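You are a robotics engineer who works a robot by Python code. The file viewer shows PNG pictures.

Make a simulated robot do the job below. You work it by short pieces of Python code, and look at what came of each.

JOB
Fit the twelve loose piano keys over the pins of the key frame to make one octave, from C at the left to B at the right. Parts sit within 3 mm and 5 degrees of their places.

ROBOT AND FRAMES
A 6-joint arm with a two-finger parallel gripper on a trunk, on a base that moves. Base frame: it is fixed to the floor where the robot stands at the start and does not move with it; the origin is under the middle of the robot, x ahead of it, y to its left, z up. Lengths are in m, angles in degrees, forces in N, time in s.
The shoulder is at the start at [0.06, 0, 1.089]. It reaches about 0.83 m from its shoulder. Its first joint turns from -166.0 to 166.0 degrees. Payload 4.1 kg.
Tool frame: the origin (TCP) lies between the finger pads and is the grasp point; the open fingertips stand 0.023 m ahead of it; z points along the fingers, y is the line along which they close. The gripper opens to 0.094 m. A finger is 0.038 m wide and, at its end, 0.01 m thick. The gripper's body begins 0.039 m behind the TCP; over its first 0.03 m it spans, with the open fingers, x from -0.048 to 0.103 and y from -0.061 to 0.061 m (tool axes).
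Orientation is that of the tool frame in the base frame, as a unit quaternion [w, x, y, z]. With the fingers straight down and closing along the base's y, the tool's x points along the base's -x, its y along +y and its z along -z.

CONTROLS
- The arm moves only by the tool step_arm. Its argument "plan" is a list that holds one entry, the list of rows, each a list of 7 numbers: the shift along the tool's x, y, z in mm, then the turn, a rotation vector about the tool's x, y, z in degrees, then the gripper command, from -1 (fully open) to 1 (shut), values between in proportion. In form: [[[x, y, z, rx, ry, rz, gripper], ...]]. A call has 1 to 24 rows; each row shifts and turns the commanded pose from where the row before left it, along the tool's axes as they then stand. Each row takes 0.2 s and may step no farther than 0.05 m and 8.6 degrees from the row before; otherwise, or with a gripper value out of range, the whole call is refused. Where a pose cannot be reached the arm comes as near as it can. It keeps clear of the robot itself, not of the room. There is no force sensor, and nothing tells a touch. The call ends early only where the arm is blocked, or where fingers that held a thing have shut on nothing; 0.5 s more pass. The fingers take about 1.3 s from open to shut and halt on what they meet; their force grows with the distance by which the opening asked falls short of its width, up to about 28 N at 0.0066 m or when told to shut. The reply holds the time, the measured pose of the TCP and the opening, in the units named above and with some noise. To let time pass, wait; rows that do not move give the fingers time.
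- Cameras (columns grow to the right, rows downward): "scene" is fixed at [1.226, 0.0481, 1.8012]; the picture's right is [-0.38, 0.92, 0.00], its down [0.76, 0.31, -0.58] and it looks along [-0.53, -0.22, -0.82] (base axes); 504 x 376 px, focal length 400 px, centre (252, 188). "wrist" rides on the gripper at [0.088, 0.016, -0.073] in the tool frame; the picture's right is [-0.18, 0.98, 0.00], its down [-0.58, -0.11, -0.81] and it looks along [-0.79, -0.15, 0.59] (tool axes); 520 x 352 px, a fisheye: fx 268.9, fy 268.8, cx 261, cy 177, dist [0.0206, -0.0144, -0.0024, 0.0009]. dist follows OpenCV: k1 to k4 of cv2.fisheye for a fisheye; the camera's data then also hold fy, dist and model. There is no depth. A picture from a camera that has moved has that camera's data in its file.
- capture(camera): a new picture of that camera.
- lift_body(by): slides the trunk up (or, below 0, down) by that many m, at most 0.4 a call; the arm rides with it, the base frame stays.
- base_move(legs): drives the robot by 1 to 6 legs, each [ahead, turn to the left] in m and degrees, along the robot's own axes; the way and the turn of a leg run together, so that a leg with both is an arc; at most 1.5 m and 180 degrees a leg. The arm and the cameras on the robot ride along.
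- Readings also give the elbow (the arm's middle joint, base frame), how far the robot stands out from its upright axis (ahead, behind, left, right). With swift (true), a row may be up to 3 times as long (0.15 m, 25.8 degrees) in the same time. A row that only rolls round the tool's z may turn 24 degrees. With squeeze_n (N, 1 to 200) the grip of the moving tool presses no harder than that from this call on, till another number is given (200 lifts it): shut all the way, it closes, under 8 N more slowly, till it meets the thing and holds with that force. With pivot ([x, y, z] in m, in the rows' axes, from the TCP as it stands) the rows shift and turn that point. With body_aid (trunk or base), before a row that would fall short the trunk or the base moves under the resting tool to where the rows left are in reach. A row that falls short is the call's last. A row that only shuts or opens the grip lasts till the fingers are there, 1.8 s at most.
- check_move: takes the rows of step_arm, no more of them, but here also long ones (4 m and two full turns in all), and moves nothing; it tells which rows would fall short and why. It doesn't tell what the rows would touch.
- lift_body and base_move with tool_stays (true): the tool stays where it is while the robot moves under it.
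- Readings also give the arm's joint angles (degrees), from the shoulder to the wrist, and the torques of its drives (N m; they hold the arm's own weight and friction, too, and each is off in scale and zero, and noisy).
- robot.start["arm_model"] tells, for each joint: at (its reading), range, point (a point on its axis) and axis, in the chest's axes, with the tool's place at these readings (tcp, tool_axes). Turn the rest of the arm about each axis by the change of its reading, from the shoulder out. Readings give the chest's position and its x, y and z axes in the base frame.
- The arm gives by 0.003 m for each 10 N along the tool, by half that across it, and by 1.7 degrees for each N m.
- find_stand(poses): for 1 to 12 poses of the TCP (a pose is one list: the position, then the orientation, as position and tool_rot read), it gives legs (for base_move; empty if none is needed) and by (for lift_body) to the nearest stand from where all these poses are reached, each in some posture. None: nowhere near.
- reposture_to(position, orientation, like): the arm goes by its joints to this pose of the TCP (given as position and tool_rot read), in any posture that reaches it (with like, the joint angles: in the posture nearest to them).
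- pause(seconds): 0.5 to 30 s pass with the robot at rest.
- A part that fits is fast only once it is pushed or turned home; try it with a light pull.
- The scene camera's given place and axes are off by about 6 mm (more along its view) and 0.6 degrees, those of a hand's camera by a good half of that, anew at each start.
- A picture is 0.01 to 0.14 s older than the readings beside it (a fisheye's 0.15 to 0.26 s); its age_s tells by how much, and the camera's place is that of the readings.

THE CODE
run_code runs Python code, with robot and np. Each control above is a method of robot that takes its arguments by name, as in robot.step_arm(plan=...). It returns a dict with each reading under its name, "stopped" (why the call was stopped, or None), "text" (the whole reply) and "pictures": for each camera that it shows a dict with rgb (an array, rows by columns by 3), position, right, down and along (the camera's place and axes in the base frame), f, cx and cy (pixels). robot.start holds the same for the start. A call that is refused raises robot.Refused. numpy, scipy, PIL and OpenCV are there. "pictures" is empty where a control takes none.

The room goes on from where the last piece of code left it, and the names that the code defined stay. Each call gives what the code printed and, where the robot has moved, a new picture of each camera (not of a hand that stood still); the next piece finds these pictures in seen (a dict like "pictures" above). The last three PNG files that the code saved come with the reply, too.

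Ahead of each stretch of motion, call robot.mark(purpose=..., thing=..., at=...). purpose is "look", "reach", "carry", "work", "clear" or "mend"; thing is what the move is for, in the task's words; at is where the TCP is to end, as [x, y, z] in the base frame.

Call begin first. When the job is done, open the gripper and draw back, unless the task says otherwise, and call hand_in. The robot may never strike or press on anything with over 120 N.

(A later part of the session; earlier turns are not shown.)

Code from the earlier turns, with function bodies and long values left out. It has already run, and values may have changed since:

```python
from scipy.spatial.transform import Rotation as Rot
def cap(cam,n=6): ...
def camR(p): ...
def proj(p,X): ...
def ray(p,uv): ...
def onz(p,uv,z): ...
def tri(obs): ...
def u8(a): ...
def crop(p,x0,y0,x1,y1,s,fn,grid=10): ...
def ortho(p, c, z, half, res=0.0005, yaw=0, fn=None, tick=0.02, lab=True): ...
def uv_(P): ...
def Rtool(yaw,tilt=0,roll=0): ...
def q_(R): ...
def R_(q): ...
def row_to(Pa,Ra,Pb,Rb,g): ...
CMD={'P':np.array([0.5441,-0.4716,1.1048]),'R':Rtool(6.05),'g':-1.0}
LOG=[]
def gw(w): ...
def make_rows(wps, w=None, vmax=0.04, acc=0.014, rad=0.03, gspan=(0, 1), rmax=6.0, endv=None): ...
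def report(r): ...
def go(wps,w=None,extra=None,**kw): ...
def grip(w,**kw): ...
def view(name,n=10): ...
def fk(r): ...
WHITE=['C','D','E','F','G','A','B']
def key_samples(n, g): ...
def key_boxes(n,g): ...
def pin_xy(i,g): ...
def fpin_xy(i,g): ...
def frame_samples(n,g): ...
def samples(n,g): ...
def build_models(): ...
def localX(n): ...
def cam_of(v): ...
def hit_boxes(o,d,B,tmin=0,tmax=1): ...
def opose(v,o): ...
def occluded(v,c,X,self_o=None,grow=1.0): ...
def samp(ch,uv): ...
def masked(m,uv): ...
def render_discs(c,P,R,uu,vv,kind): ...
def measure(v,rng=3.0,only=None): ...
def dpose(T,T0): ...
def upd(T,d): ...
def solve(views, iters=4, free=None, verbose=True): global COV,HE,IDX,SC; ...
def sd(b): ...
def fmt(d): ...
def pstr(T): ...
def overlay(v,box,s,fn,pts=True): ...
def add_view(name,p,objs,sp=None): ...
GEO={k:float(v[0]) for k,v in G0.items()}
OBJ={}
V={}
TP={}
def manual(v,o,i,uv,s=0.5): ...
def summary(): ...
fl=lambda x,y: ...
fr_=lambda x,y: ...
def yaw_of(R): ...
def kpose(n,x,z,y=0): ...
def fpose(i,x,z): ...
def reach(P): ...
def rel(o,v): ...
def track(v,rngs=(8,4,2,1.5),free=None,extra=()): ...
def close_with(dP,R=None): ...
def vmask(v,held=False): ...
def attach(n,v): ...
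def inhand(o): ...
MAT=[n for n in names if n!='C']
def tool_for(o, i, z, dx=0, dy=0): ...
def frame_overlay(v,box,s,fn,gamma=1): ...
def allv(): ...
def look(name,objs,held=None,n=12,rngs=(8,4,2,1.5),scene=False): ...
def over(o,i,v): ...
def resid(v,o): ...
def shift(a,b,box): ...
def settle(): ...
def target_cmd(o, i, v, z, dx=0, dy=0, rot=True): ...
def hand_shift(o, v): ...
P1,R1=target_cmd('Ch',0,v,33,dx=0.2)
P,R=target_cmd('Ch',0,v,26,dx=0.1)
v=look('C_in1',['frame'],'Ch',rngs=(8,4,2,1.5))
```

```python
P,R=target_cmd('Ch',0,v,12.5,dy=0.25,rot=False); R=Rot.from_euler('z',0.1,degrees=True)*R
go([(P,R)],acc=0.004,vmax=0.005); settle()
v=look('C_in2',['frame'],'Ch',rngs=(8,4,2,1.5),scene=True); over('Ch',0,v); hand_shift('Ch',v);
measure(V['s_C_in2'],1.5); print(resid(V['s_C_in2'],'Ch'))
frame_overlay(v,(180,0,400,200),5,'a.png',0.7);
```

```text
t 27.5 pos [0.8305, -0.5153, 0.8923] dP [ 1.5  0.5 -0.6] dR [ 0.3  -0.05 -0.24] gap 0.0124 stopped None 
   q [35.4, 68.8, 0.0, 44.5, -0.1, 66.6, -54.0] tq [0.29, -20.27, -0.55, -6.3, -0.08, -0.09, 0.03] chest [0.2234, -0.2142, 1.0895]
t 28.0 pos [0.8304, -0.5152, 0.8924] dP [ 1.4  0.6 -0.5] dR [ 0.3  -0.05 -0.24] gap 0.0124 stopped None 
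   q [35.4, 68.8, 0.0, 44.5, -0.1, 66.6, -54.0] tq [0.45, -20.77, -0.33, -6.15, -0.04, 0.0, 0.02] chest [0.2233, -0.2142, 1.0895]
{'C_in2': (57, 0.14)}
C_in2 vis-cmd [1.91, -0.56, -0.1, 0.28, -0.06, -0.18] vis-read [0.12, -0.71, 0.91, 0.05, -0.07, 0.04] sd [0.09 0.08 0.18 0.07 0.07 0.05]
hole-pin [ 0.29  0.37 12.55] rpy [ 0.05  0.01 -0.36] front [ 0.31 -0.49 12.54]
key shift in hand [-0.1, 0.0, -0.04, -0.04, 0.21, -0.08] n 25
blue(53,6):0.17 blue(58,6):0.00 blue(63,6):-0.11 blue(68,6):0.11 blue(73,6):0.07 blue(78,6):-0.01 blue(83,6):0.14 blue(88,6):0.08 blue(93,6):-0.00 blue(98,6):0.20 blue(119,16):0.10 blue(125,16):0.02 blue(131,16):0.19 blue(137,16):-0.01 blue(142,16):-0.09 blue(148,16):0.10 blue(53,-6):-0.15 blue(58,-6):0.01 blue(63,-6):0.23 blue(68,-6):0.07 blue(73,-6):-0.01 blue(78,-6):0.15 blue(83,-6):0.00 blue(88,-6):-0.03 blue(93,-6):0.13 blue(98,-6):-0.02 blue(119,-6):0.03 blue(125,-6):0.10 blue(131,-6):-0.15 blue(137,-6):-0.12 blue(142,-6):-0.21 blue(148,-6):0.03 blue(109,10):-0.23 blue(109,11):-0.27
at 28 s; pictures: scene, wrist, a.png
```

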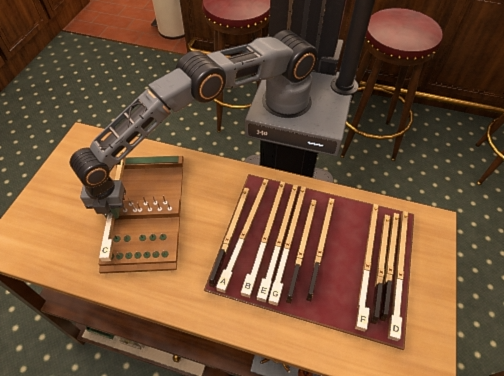

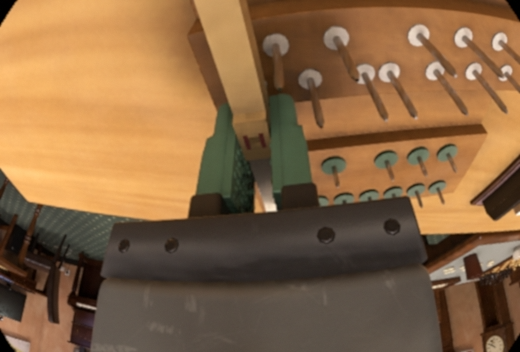

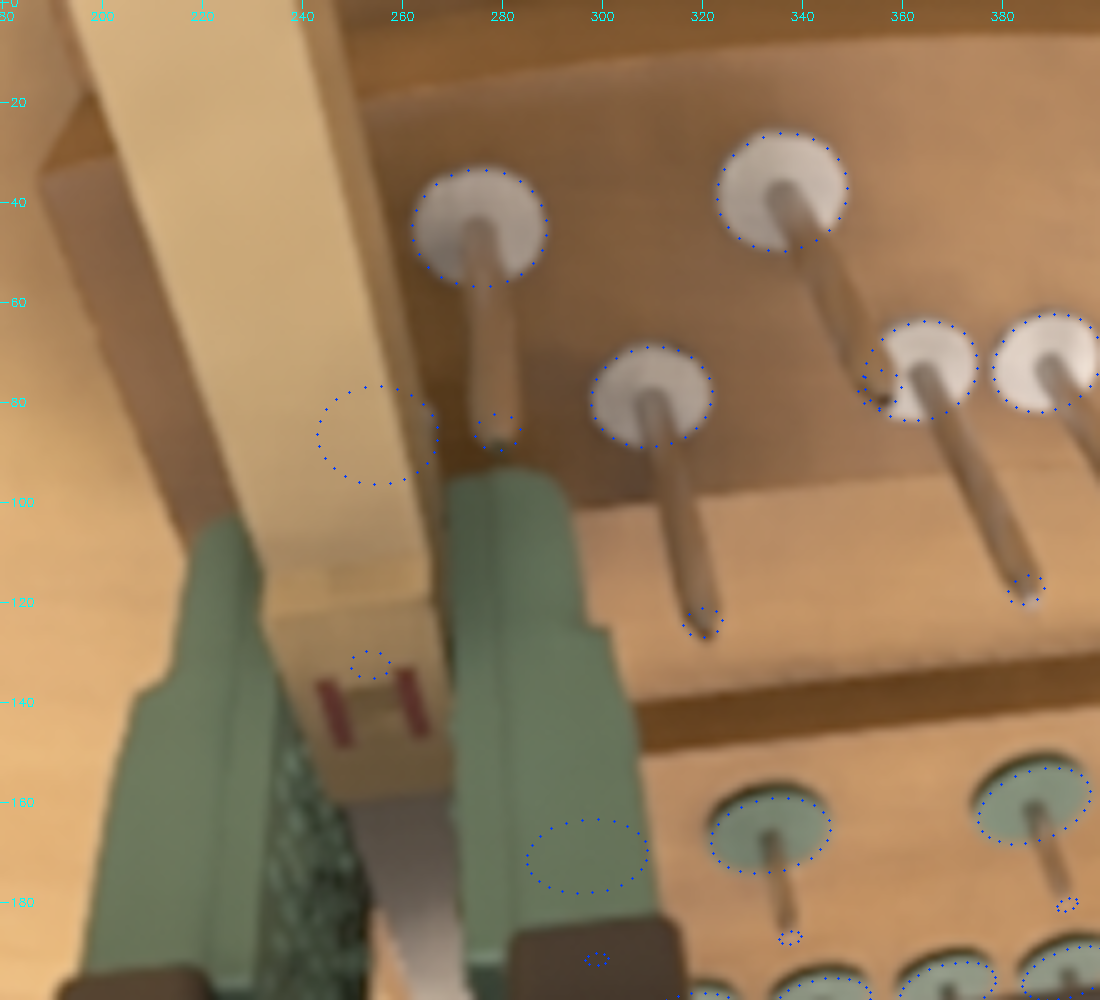

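```python
P,R=target_cmd('Ch',0,v,0.0,dy=0.3,dx=0.1,rot=False); R=Rot.from_euler('z',0.1,degrees=True)*R
go([(P,R)],acc=0.003,vmax=0.004); settle()
v=look('C_in3',['frame'],'Ch',rngs=(8,4,2,1.5),scene=True); over('Ch',0,v); hand_shift('Ch',v);
measure(V['s_C_in3'],1.5); print(resid(V['s_C_in3'],'Ch'))
frame_overlay(v,(180,0,400,200),5,'a.png',0.7);
```

```text
t 29.3 pos [0.8308, -0.5158, 0.8794] dP [ 2.   0.2 -1. ] dR [ 0.11  0.26 -0.23] gap 0.0124 stopped None 
   q [35.4, 70.0, 0.0, 44.1, -0.2, 65.8, -54.0] tq [0.4, -20.11, -0.45, -5.7, 0.09, -0.2, 0.04] chest [0.2233, -0.2142, 1.0895]
t 29.8 pos [0.8308, -0.5158, 0.8794] dP [ 2.   0.2 -1. ] dR [ 0.11  0.26 -0.23] gap 0.0124 stopped None 
   q [35.4, 70.0, 0.0, 44.1, -0.2, 65.8, -54.0] tq [0.38, -20.17, -0.74, -5.72, 0.01, -0.03, 0.05] chest [0.2233, -0.2142, 1.0895]
{'C_in3': (54, 0.17)}
C_in3 vis-cmd [1.55, -0.64, 0.3, 0.2, 0.16, -0.18] vis-read [0.1, -0.66, 1.54, 0.01, -0.08, 0.02] sd [0.09 0.09 0.17 0.07 0.07 0.05]
hole-pin [-0.37  0.37  0.45] rpy [ 0.06  0.24 -0.27] front [-0.35 -0.26 -0.11]
key shift in hand [-0.11, 0.0, -0.09, -0.04, 0.15, -0.03] n 25
blue(53,6):0.16 blue(58,6):0.21 blue(63,6):0.05 blue(68,6):-0.03 blue(73,6):0.16 blue(78,6):0.12 blue(83,6):-0.02 blue(88,6):0.15 blue(93,6):0.20 blue(98,6):0.01 blue(119,16):0.31 blue(125,16):0.24 blue(131,16):0.01 blue(137,16):0.13 blue(142,16):0.09 blue(148,16):0.04 blue(53,-6):0.18 blue(58,-6):0.07 blue(63,-6):-0.02 blue(68,-6):0.09 blue(73,-6):-0.01 blue(78,-6):-0.11 blue(83,-6):0.02 blue(88,-6):-0.06 blue(93,-6):-0.13 blue(98,-6):-0.02 blue(119,-6):-0.02 blue(125,-6):-0.11 blue(131,-6):-0.09 blue(137,-6):-0.24 blue(142,-6):-0.10 blue(148,-6):-0.07 blue(109,10):-0.10 blue(109,11):-0.15
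at 30 s; pictures: scene, wrist, a.png
```

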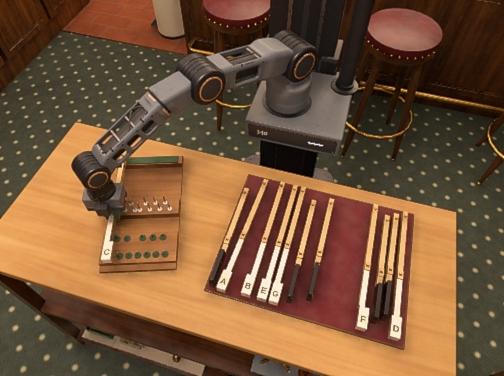

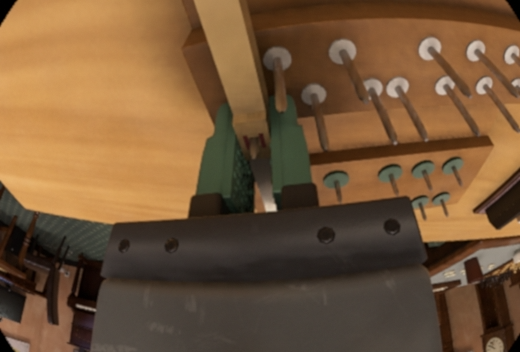

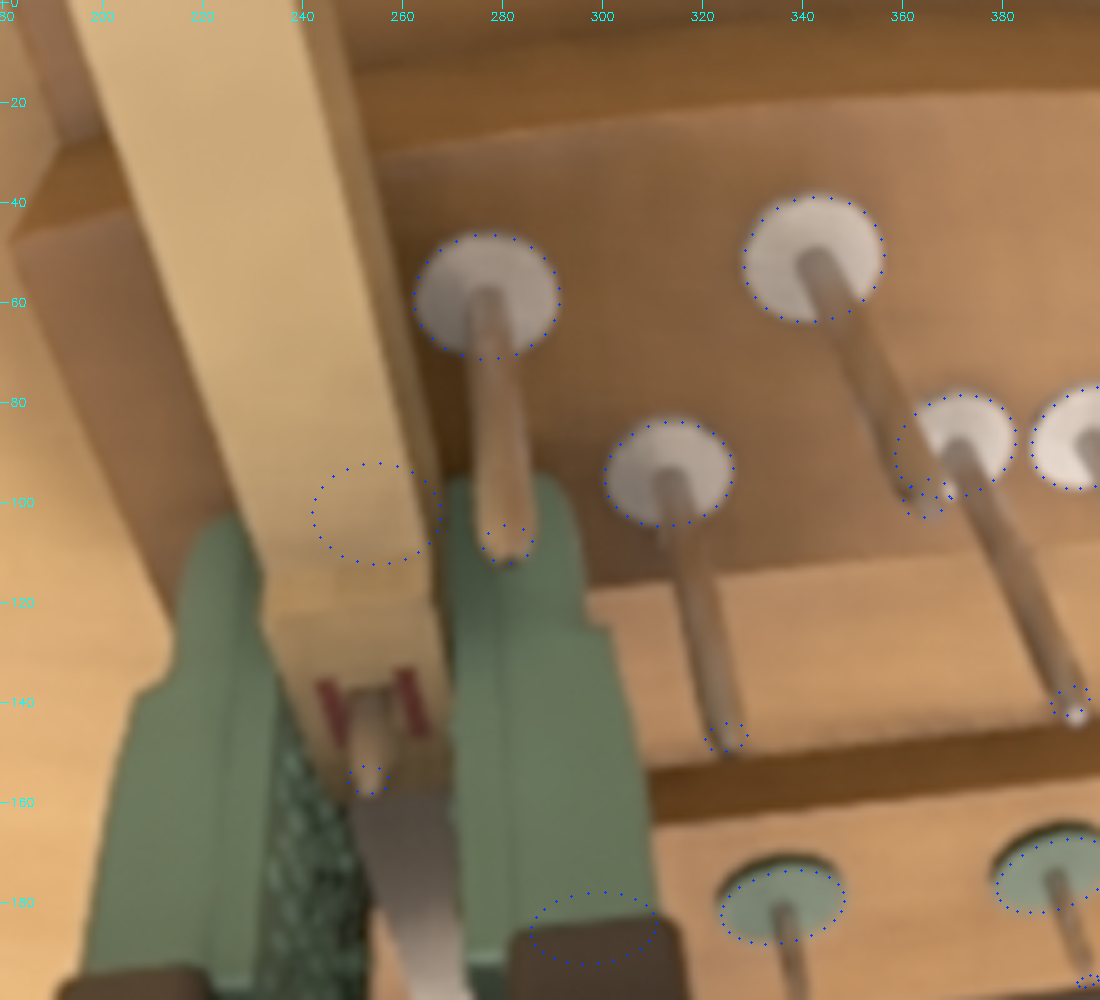

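```python
Pseat=CMD['P'].copy()
robot.mark(purpose='work',thing='piano key C',at=Pseat.round(4).tolist())
go([(Pseat+[0,0,-0.003],CMD['R'])],acc=0.002); settle()
v=look('C_press',['frame'],'Ch',rngs=(4,2,1.5)); over('Ch',0,v); hand_shift('Ch',v);
go([(Pseat+[0,0,0.002],CMD['R'])],acc=0.003); settle()
v=look('C_pull',['frame'],'Ch',rngs=(4,2,1.5)); over('Ch',0,v); hand_shift('Ch',v);
```

```text
t 30.6 pos [0.8308, -0.5158, 0.8793] dP [2.  0.2 1.9] dR [ 0.11  0.26 -0.23] gap 0.0124 stopped None 
   q [35.4, 70.2, 0.0, 43.9, -0.3, 65.8, -53.9] tq [-0.01, -16.5, -0.38, -4.75, -0.11, -0.17, 0.1] chest [0.2229, -0.214, 1.0896]
t 31.1 pos [0.8308, -0.5158, 0.8793] dP [2.  0.2 1.9] dR [ 0.11  0.26 -0.23] gap 0.0124 stopped None 
   q [35.4, 70.2, 0.0, 43.9, -0.3, 65.9, -53.9] tq [0.56, -16.89, -0.27, -4.95, 0.04, -0.16, 0.03] chest [0.2229, -0.214, 1.0895]
{'C_press': (54, 0.16)}
C_press vis-cmd [1.56, -0.58, 3.24, 0.15, 0.12, -0.18] vis-read [0.1, -0.62, 1.53, -0.01, -0.1, 0.02] sd [0.09 0.09 0.17 0.07 0.07 0.05]
hole-pin [-0.33  0.38  0.39] rpy [ 0.01  0.23 -0.26] front [-0.31 -0.23 -0.15]
key shift in hand [-0.07, -0.01, -0.14, -0.02, 0.19, -0.05] n 25
t 32.2 pos [0.8295, -0.5158, 0.8822] dP [ 0.7  0.2 -0.2] dR [ 0.36  0.19 -0.23] gap 0.0124 stopped None 
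   q [35.4, 69.7, 0.0, 44.5, -0.1, 65.7, -54.1] tq [0.1, -20.87, -0.21, -6.05, -0.12, -0.06, 0.07] chest [0.2233, -0.2142, 1.0895]
t 32.7 pos [0.8295, -0.5157, 0.8823] dP [ 0.7  0.3 -0.1] dR [ 0.36  0.19 -0.23] gap 0.0124 stopped None 
   q [35.4, 69.7, 0.0, 44.5, -0.1, 65.7, -54.1] tq [0.11, -20.51, -0.57, -6.13, -0.05, -0.03, 0.03] chest [0.2233, -0.2142, 1.0895]
{'C_pull': (53, 0.16)}
C_pull vis-cmd [1.46, -0.59, 0.43, 0.36, -0.05, -0.21] vis-read [0.57, -0.74, 1.03, 0.0, -0.07, -0.02] sd [0.09 0.09 0.18 0.07 0.07 0.05]
hole-pin [-0.31  0.48  2.53] rpy [ 0.12 -0.01 -0.29] front [-0.29 -0.2   2.57]
key shift in hand [-0.0, -0.02, -0.18, -0.0, 0.24, -0.07] n 24
at 33 s; pictures: scene, wrist
```

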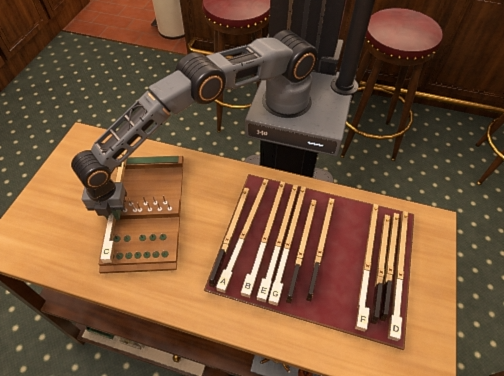

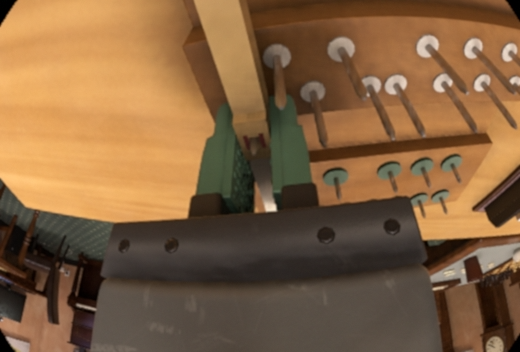

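```python
go([(Pseat+[0,0,-0.008],CMD['R'])],acc=0.003,vmax=0.003); settle()
v=look('C_press2',['frame'],'Ch',rngs=(4,2,1.5)); over('Ch',0,v); hand_shift('Ch',v);
go([(Pseat+[0,0,0.001],CMD['R'])],acc=0.004,endv=0.002); settle()
v=look('C_pull2',['frame'],'Ch',rngs=(4,2,1.5)); over('Ch',0,v); hand_shift('Ch',v);
```

```text
t 34.0 pos [0.8297, -0.5169, 0.8799] dP [ 0.9 -0.9  7.5] dR [-0.11  0.21 -0.34] gap 0.0124 stopped None 
   q [35.3, 70.4, 0.0, 43.7, -0.4, 65.8, -53.8] tq [-0.07, -13.08, -0.39, -3.08, -0.05, -0.69, 0.04] chest [0.2224, -0.2141, 1.0901]
t 34.5 pos [0.8297, -0.5169, 0.8799] dP [ 0.9 -0.9  7.5] dR [-0.11  0.21 -0.34] gap 0.0124 stopped None 
   q [35.3, 70.3, 0.0, 43.8, -0.4, 65.8, -53.8] tq [-0.05, -12.96, -0.32, -3.1, 0.02, -0.63, 0.08] chest [0.2224, -0.2141, 1.09]
{'C_press2': (53, 0.19)}
C_press2 vis-cmd [1.37, -0.63, 8.32, -0.09, 0.06, -0.21] vis-read [0.11, -0.05, 1.16, 0.01, -0.1, 0.08] sd [0.09 0.09 0.17 0.07 0.07 0.05]
hole-pin [-0.55  0.32  0.48] rpy [-0.23  0.28 -0.29] front [-0.52 -0.37 -0.18]
key shift in hand [-0.0, -0.02, -0.15, -0.01, 0.31, -0.08] n 24
t 35.6 pos [0.8306, -0.5148, 0.8801] dP [ 1.8  1.2 -1.3] dR [ 0.16  0.03 -0.23] gap 0.0124 stopped None 
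   q [35.4, 69.8, 0.0, 44.5, -0.3, 65.6, -53.9] tq [0.16, -20.79, -0.32, -6.09, -0.02, 0.02, 0.04] chest [0.2242, -0.2146, 1.0882]
t 36.1 pos [0.8307, -0.5148, 0.8803] dP [ 1.9  1.2 -1.1] dR [ 0.05  0.01 -0.23] gap 0.0124 stopped None 
   q [35.4, 69.8, 0.0, 44.5, -0.3, 65.6, -53.9] tq [0.18, -20.71, -0.58, -6.28, -0.04, -0.06, 0.04] chest [0.2241, -0.2146, 1.0883]
{'C_pull2': (54, 0.16)}
C_pull2 vis-cmd [1.5, -0.62, 0.13, 0.1, -0.03, -0.17] vis-read [-0.46, -1.18, 0.6, 0.0, -0.05, -0.01] sd [0.09 0.09 0.17 0.07 0.07 0.05]
hole-pin [-0.35  0.33  1.26] rpy [-0.1   0.11 -0.25] front [-0.33 -0.26  0.98]
key shift in hand [-0.0, -0.02, -0.15, -0.01, 0.28, -0.08] n 24
at 36 s; pictures: scene, wrist
```

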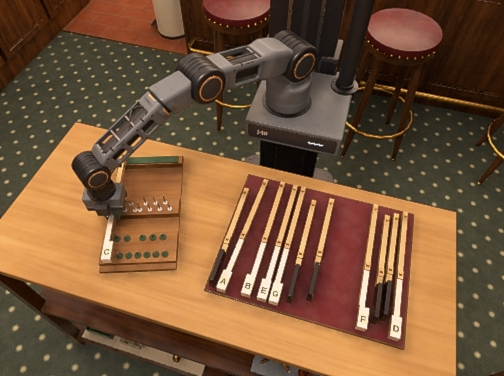

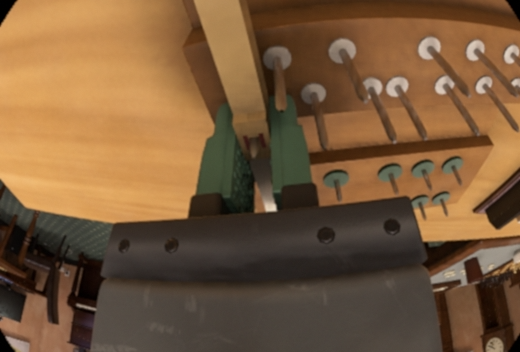

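```python
def release(w,dz=0):
    P=CMD['P']+[0,0,dz]; rows=[row_to(CMD['P'],CMD['R'],P,CMD['R'],CMD['g'])] if dz else []
    r=robot.step_arm(plan=[rows+[[0,0,0,0,0,0,gw(w)]]]); CMD.update(P=P,g=gw(w)); report(r); return r
for nm in ('C_in3','C_press','C_pull','C_press2','C_pull2','s_C_in3'): V[nm]['aux']=True
def allv(): return [x for x in V.values() if 'obs' in x and not x.get('aux')]
solve(allv(),3); summary()
PLACED=[]
def placed(n,i):
    Pf,Rf=OBJ['frame']['T']; T=(Pf+Rf.apply(np.r_[pin_xy(i,GEO),0.3]),Rf)
    OBJ[n+'p']=dict(n=n,T=T,prior=(T,1.0,[1,0.5,0.5]),placed=True,skip=('bot','hole','blue+'),slot=i); PLACED.append(n+'p')
robot.mark(purpose='clear',thing='piano key C',at=(CMD['P']+[0,0,0.06]).round(4).tolist())
r=release(0.0185,-0.001)
assert r['finger_gap']>0.016
placed('C',0)
Pa,Ra=kpose('D',10,58,0.6); print(reach(Pa))
def go2(wps,marks,w=None,**kw):
    # one flowing path, split into calls only where it is longer than a call may be
    rows,P,R,g=make_rows(wps,w,**kw); print('rows',len(rows))
    assert len(rows)<=24
    return go(wps,w,**kw)
robot.mark(purpose='reach',thing='piano key D',at=kpose('D',10,30)[0].round(4).tolist())
r=go([(np.r_[CMD['P'][:2],0.945],CMD['R']),(np.r_[Pa[:2]-[0.005,0.01],0.925],Ra),(Pa,Ra)],rad=[0.03,0.03],vmax=0.049,acc=0.02,endv=0.015); settle()
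v=look('D_above',MAT); print(rel('D',v))
overlay(v,(0,0,520,230),3,'a.png')
```

```text
{'C_mid': (349, 0.09), 'C_hov': (102, 0.13), 'C_hov2': (102, 0.12), 's_C_hov2': (36, 0.13), 'C_hov3': (76, 0.14), 'C_in1': (76, 0.11), 'C_in2': (57, 0.14), 's_C_in2': (34, 0.14)}
HE [1.78, 0.67, -2.0, 0.12, 0.14, 0.14] [0.33 0.37 0.33 0.04 0.05 0.1 ] 
SC [3.77, 2.38, -1.15, 0.2, 0.52, -0.18] zmat [np.float64(825.3953665875398)] [0.67] 
frame [787.35, -453.22, 853.59] ypr [25.09, -0.0, -0.0] [0.62 0.64 0.63 0.02 0.02 0.1 ]
w=12.60(0.04) h=19.93(0.09) hb=24.99(0.10) bl=11.21(0.07) hw=21.70(0.11) ww=12.30(0.06) Lw=200.30(0.46) Lk=179.60(0.45) xh=109.34(0.28) xe=158.69(0.34) wh=22.41(0.12) xk0=32.82(0.12) xk0t=32.88(0.30) xk1=121.00(0.78) hk=33.34(0.15) wk=10.13(0.18) p=13.71(0.03) dxb=20.98(0.05) hp=33.00(3.00) rw=6.00(1.00) xfw=134.89(0.27) xfb=83.69(0.18) zf=-8.17(0.13) rf=9.00(1.00) hf=18.00(4.00) bx0=-192.84(0.45) bx1=-167.21(0.41) by=89.05(0.38) bz=-1.16(0.43) ebw=0.04(0.02) ebs=0.16(0.01)
t 37.0 pos [0.8307, -0.5149, 0.8801] dP [ 1.9  1.1 -0.3] dR [ 0.27  0.06 -0.11] gap 0.0186 stopped None 
   q [35.4, 70.0, 0.0, 44.4, -0.3, 65.5, -54.0] tq [0.22, -20.68, -0.31, -5.62, -0.04, -0.14, 0.01] chest [0.224, -0.2145, 1.0883]
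0.632
t 41.8 pos [0.7154, 0.2519, 0.8825] dP [ 0.1 -0.6 -0.9] dR [-0.01  0.23  0.11] gap 0.0186 stopped None 
   q [-40.7, 70.9, 0.0, 42.2, 0.2, 67.1, 41.0] tq [0.59, -20.89, -0.46, -5.13, 0.08, -0.1, -0.03] chest [0.2241, -0.2144, 1.0883]
t 42.3 pos [0.7153, 0.2521, 0.8824] dP [ 0.  -0.4 -1. ] dR [-0.01  0.23  0.11] gap 0.0186 stopped None 
   q [-40.7, 70.9, 0.0, 42.1, 0.2, 67.1, 41.0] tq [-0.08, -20.16, -0.35, -5.6, 0.05, -0.07, 0.02] chest [0.224, -0.2144, 1.0883]
{'D_above': (198, 0.11)}
D_above vis-cmd [-1.78, -0.18, -1.9, 0.15, 0.33, 0.06] vis-read [-2.07, 0.12, -0.53, 0.16, 0.1, -0.07] sd [0.12 0.03 0.12 0.04 0.05 0.03]
key in hand(level axes): [ -7.9   -0.76 -56.14] rpy [-0.19 -0.32 -0.06]
at 42 s; pictures: scene, wrist, a.png
```

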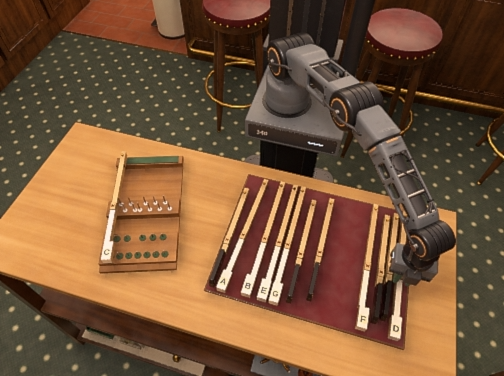

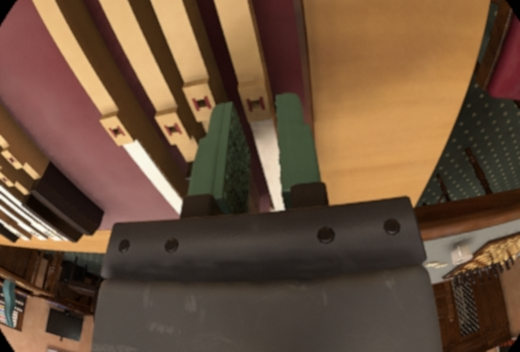

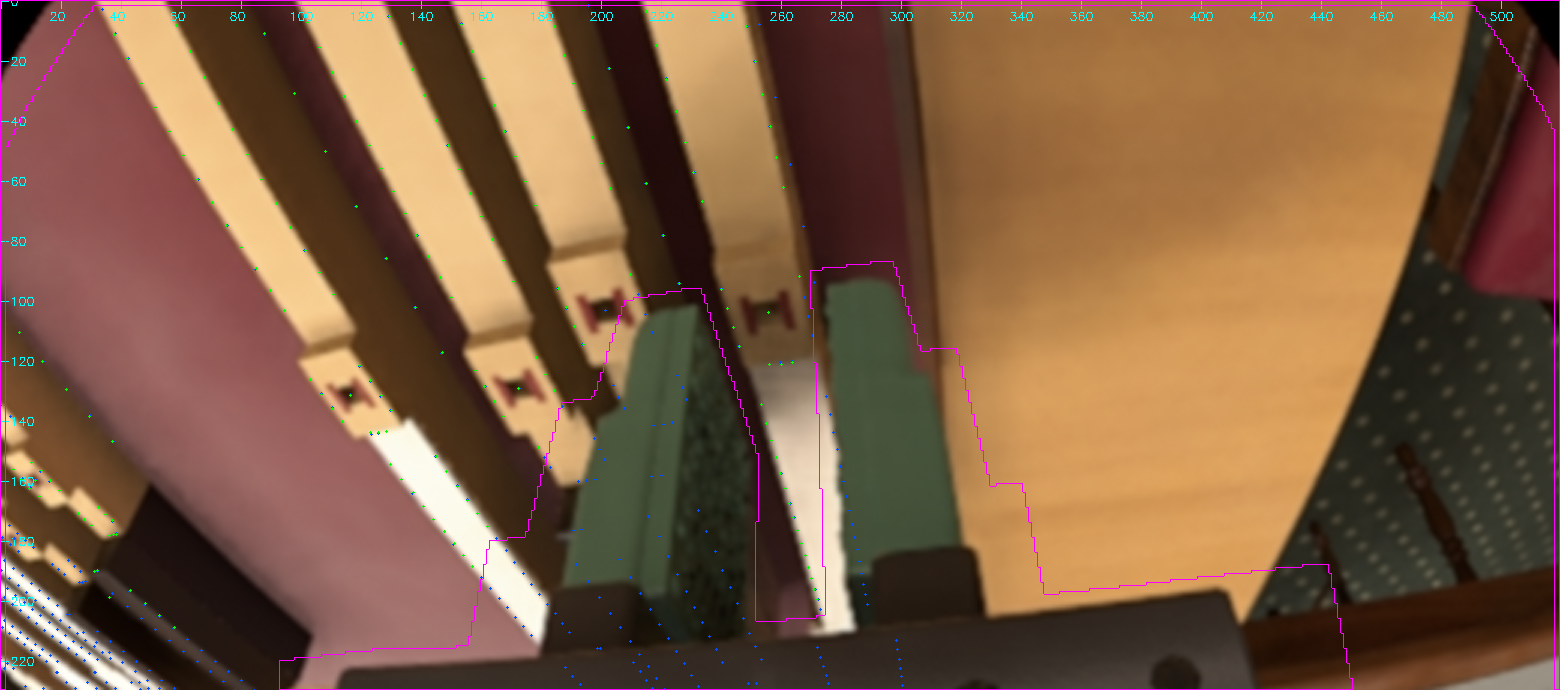

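```python
def cmd_for(P,R,v,rot=True):
    Pc,Rc=v['cmd']; return (np.array(P)*1000+Pc-v['T'][0])/1000,(R*v['T'][1].inv()*Rc if rot else Rc)
def down_close(wps,**kw):
    rows,P,R,g=make_rows(wps,None,**kw); rows.append([0,0,0,0,0,0,g]); rows.append([0,0,0,0,0,0,1.0])
    c=robot.check_move(plan=[rows]); assert 'every row is in reach' in c['text'],c['text']
    r=robot.step_arm(plan=[rows]); CMD.update(P=P,R=R,g=1.0); report(r); return r
def after_grip(n):
    settle(); MAT.remove(n)
    p=view(n+'_grip',14); v=add_view(n+'_grip',p,MAT); v['occ']=[n]; v['cmd']=(CMD['P']*1000,CMD['R']); v['logi']=len(LOG)-1
    if len(MAT)<4: v['objs'].append(n); v['occ']=[]; v['between']=n
    track(v); print('vis-cmd',fmt(dpose(v['T'],v['cmd'])),'sd',sd('v:'+n+'_grip'))
    attach(n,v); print('before',inhand(n+'h')); v['objs']=[o for o in v['objs'] if o!=n]+[n+'h']; v['occ']=[]; v['obs'].pop(n,None)
    track(v,(4,2,1.5),free={'o:'+n+'h'}); print('after ',inhand(n+'h'),len(v['obs'][n+'h']),sd('o:'+n+'h')); return v
solve(allv(),2); v=V['D_above']; print(rel('D',v))
down_close([cmd_for(*kpose('D',10.5,50,0.6),v,False),cmd_for(*kpose('D',10.5,29.5,0.3),v,False)],acc=0.006,vmax=0.008,rad=0.004)
v=after_grip('D'); overlay(v,(0,0,520,230),3,'a.png')
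```

```text
{'C_hov': (102, 0.13), 'C_hov2': (102, 0.12), 's_C_hov2': (36, 0.13), 'C_hov3': (76, 0.14), 'C_in1': (76, 0.11), 'C_in2': (57, 0.14), 's_C_in2': (34, 0.14), 'D_above': (198, 0.1)}
key in hand(level axes): [ -8.    -0.79 -56.11] rpy [-0.16 -0.3  -0.14]
t 44.2 pos [0.7166, 0.2525, 0.8632] dP [-0.9  0.2  6.4] dR [-0.44 -0.48 -0.  ] gap 0.0121 stopped None 
   q [-40.7, 74.3, 0.0, 38.8, -0.6, 66.9, 41.5] tq [1.46, -13.68, -0.18, -3.06, -0.08, -0.58, -0.01] chest [0.2212, -0.2145, 1.0879]
t 44.7 pos [0.7166, 0.2526, 0.8632] dP [-0.9  0.3  6.4] dR [-0.44 -0.48 -0.  ] gap 0.0121 stopped None 
   q [-40.7, 74.3, 0.0, 38.8, -0.6, 66.9, 41.5] tq [1.61, -13.56, -0.67, -3.43, -0.04, -0.47, -0.01] chest [0.2212, -0.2145, 1.0879]
{'D_grip': (117, 0.75)}
vis-cmd [2.96, -1.85, 2.17, -1.06, -0.88, 0.47] sd [0.22 0.11 0.2  0.06 0.06 0.07]
before Dh [-14.53   2.45 -33.26] rpy [ 1.14  0.77 -0.54]
{'D_grip': (145, 0.67)}
after  Dh [-14.56   1.39 -34.23] rpy [ 1.23  0.77 -0.05] 30 [0.33 0.14 0.34 0.29 0.41 0.12]
at 45 s; pictures: scene, wrist, a.png
```

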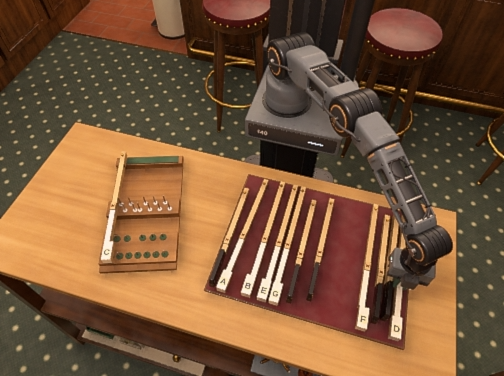

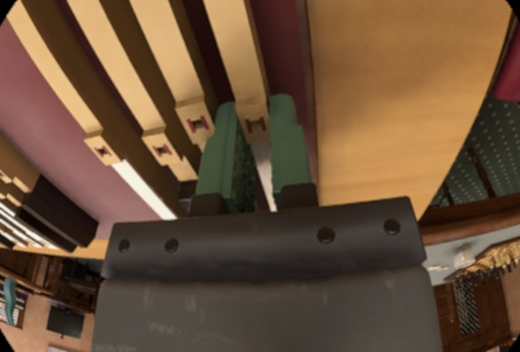

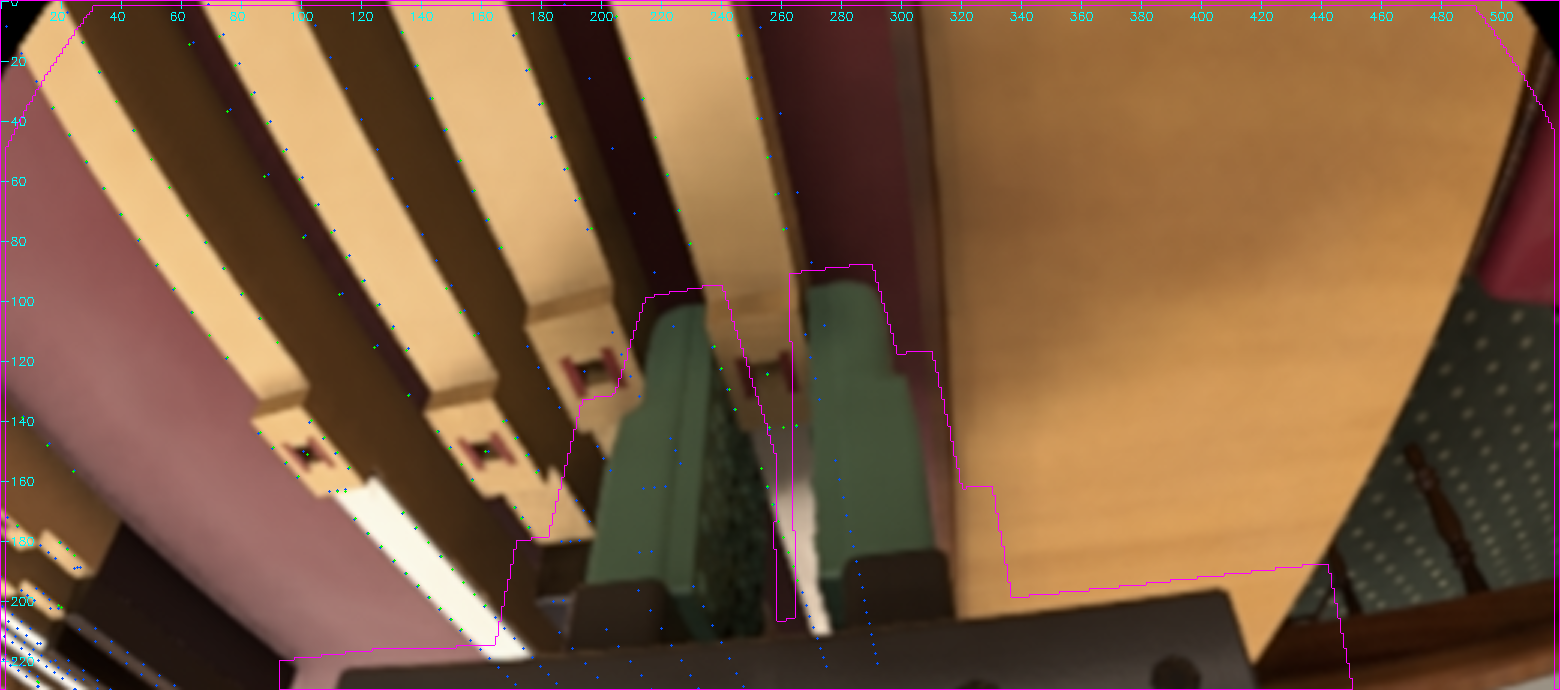

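```python
v=V['D_grip']; TP['D_grip']['T']=TP['D_grip']['T0']; v['T']=TP['D_grip']['T']
v['objs']=['F','b3','b2']; v['occ']=['b4','b5','D']; v['obs']={}
track(v); print('vis-cmd',fmt(dpose(v['T'],v['cmd'])),sd('v:D_grip')); print(rel('D',v)); print(rel('b5',v)); print(rel('b4',v))
q=dict(v['pic']); q['rgb']=255*(q['rgb']/255)**0.65
overlay(dict(v,pic=q,objs=['F','b3','b4','b5','D']),(0,0,330,230),4,'a.png')
for n in ('b4','b5','D'):
    OBJ['tmp']=dict(n=n,T=OBJ[n]['T'],prior=(OBJ[n]['T'],[2,3,0.5],[5,0.3,2]),skip=('dark',)); vv=dict(v,objs=['tmp'],occ=[k for k in ('b4','b5','D') if k!=n],obs={},between='tmp' if n=='D' else None)
    for rng in (8,4,2,1.5):
        measure(vv,rng); solve([vv],3,free={'o:tmp'},verbose=rng==1.5)
    print(n,fmt(dpose(OBJ['tmp']['T'],OBJ[n]['T'])))
sp=cap('scene',3); crop(sp,340,200,450,350,8,'b.png');
```

```text
{'D_grip': (73, 0.08)}
vis-cmd [0.05, 0.43, 5.86, -0.34, -0.42, -0.02] [0.37 0.33 0.39 0.07 0.06 0.07]
key in hand(level axes): [-11.68  -0.64 -37.11] rpy [ 0.38  0.38 -0.06]
key in hand(level axes): [-17.65 -26.74 -37.25] rpy [ 0.37  0.39 -0.79]
key in hand(level axes): [ -4.55 -48.67 -37.48] rpy [ 0.38  0.38 -0.03]
{'D_grip': (40, 0.07)}
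b4 [-0.15, 0.03, 0.01, 0.27, 0.02, -0.0]
{'D_grip': (27, 0.05)}
b5 [0.01, -0.24, 0.03, -6.0, 0.01, -0.12]
{'D_grip': (31, 0.13)}
D [-0.06, 1.03, -0.14, 0.11, -0.06, 0.09]
at 45 s; pictures: a.png, b.png
```

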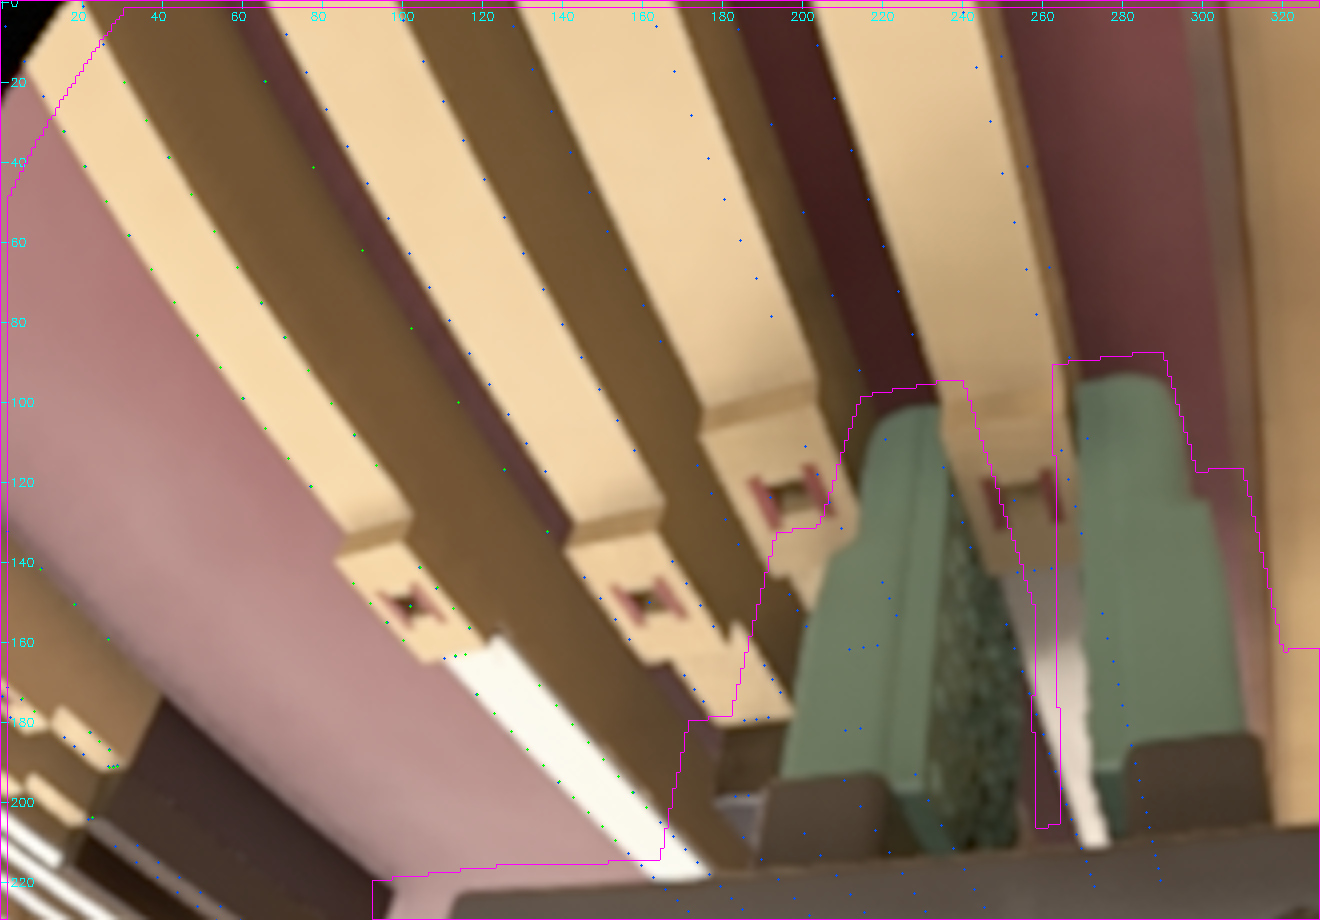

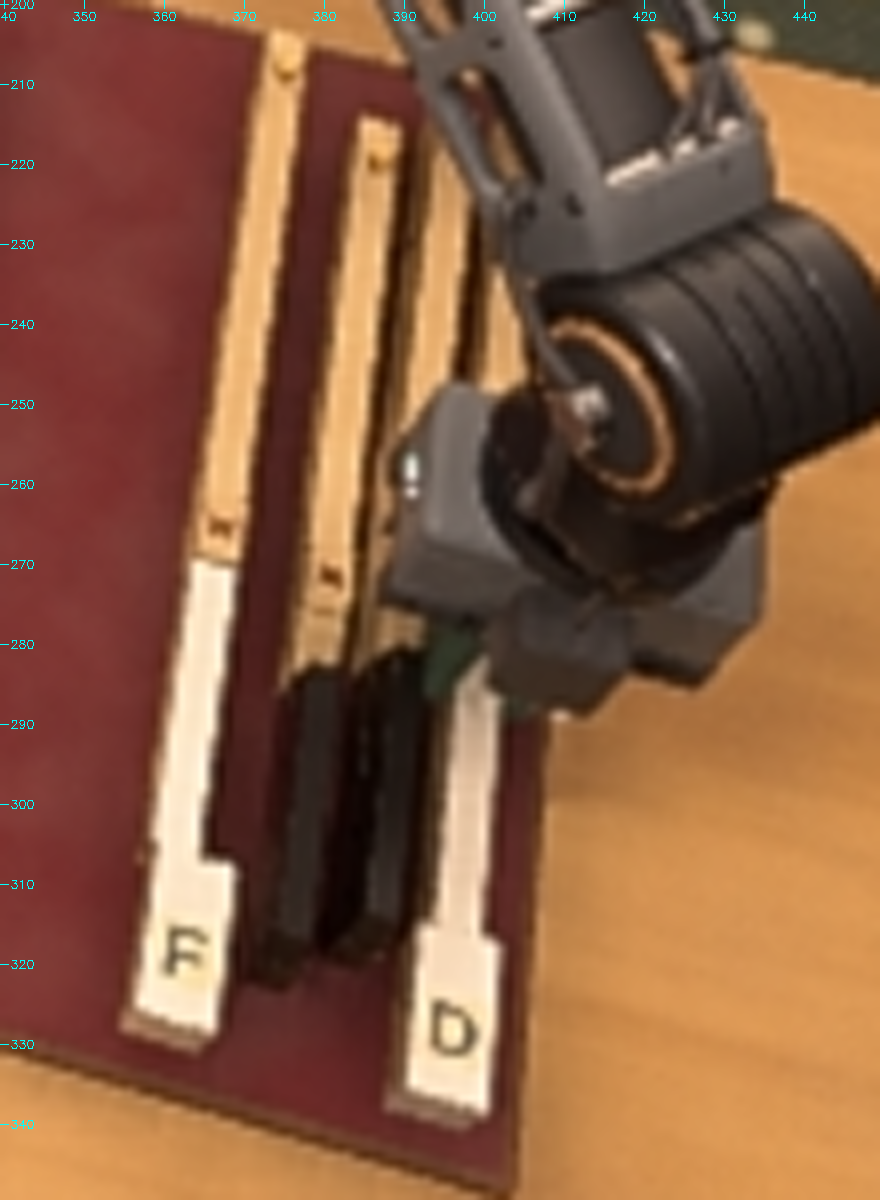

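```python
v=V['D_grip']; v['objs']=['F','b3','b2','b4']; v['occ']=['b5','D']; track(v,(2,1.5))
attach('D',v); print(inhand('Dh')); v['objs'].append('Dh'); v['occ']=['b5']
track(v,(4,2,1.5),free={'o:Dh'}); print(inhand('Dh'),sd('o:Dh'))
OFFF=np.array([1.7,-0.7,0.0])
def carry(n,i,z=38.5,lift=None,**kw):
    o=n+'h'; Ph,Rh=tool_for(o,i,z); Ph=Ph-OFFF/1000; Rh=Rot.from_rotvec([-0.2,0.05,0],degrees=True)*Rh
    robot.mark(purpose='carry',thing=('piano key '+n) if n in WHITE else 'black piano key',at=tool_for(o,i,0)[0].round(4).tolist())
    zt=Ph[2]+0.018
    go([(np.r_[CMD['P'][:2],zt],CMD['R']),(np.r_[Ph[:2],zt],Rh),(Ph,Rh)],**dict(dict(rad=[0.04,0.02],vmax=0.049,acc=0.016,endv=0.012),**kw)); settle()
rows,*_=make_rows([(np.r_[CMD['P'][:2],0.947],CMD['R']),(np.r_[tool_for('Dh',2,0)[0][:2],0.947],Rtool(25)),tool_for('Dh',2,38.5)],rad=[0.04,0.02],vmax=0.049,acc=0.016,endv=0.012); print(len(rows))
carry('D',2)
v=look('D_hov',['frame']+PLACED,'Dh',scene=True); over('Dh',2,v); hand_shift('Dh',v)
measure(V['s_D_hov'],2); print(resid(V['s_D_hov'],'Dh'))
overlay(v,(0,0,520,230),3,'a.png'); crop(V['s_D_hov']['pic'],195,165,425,360,5,'b.png');
```

```text
{'D_grip': (113, 0.08)}
Dh [-11.58  -0.85 -37.32] rpy [ 0.35  0.37 -0.05]
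{'D_grip': (143, 0.1)}
Dh [-11.51   0.3  -37.38] rpy [0.33 0.28 0.02] [0.29 0.13 0.31 0.28 0.39 0.11]
21
t 49.5 pos [0.8177, -0.4909, 0.9304] dP [1.4 0.5 0.8] dR [ 0.05 -0.31 -0.03] gap 0.0121 stopped None 
   q [34.0, 58.3, 0.0, 57.9, -0.1, 63.2, -52.9] tq [0.16, -19.32, -0.2, -6.18, -0.04, 0.04, 0.09] chest [0.2229, -0.2137, 1.0894]
t 50.0 pos [0.8178, -0.4907, 0.9302] dP [1.5 0.7 0.6] dR [ 0.05 -0.31 -0.03] gap 0.0121 stopped None 
   q [34.0, 58.3, 0.0, 57.9, -0.1, 63.1, -52.9] tq [0.44, -19.57, -0.47, -6.21, -0.04, -0.01, -0.01] chest [0.2229, -0.2137, 1.0894]
{'D_hov': (77, 0.2)}
D_hov vis-cmd [1.24, -0.27, 0.69, -0.04, -0.28, 0.03] vis-read [0.25, -0.16, 0.59, -0.06, -0.0, -0.03] sd [0.11 0.11 0.12 0.07 0.07 0.04]
hole-pin [-0.16  0.37 39.17] rpy [-0.32 -0.11  0.03] front [-0.16  0.44 39.42]
key shift in hand [0.1, 0.06, 0.05, -0.12, -0.12, 0.14] n 28
blue(43,6):0.29 blue(48,6):0.35 blue(53,6):0.22 blue(58,6):0.07 blue(63,6):-0.08 blue(68,6):0.04 blue(73,6):0.11 blue(78,6):-0.02 blue(83,6):-0.00 blue(88,6):0.17 blue(93,6):0.06 blue(98,6):-0.03 blue(119,12):0.06 blue(125,12):-0.06 blue(131,12):0.09 blue(136,12):-0.05 blue(142,12):-0.13 blue(148,12):0.11 blue(48,-6):1.43 blue(53,-6):1.03 blue(58,-6):0.55 blue(63,-6):0.59 blue(68,-6):0.72 blue(73,-6):0.46 blue(78,-6):0.51 blue(83,-6):0.68 blue(88,-6):0.57 blue(93,-6):0.40 blue(98,-6):0.60 blue(119,-10):0.47 blue(148,-10):0.27
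at 50 s; pictures: scene, wrist, a.png, b.png
```

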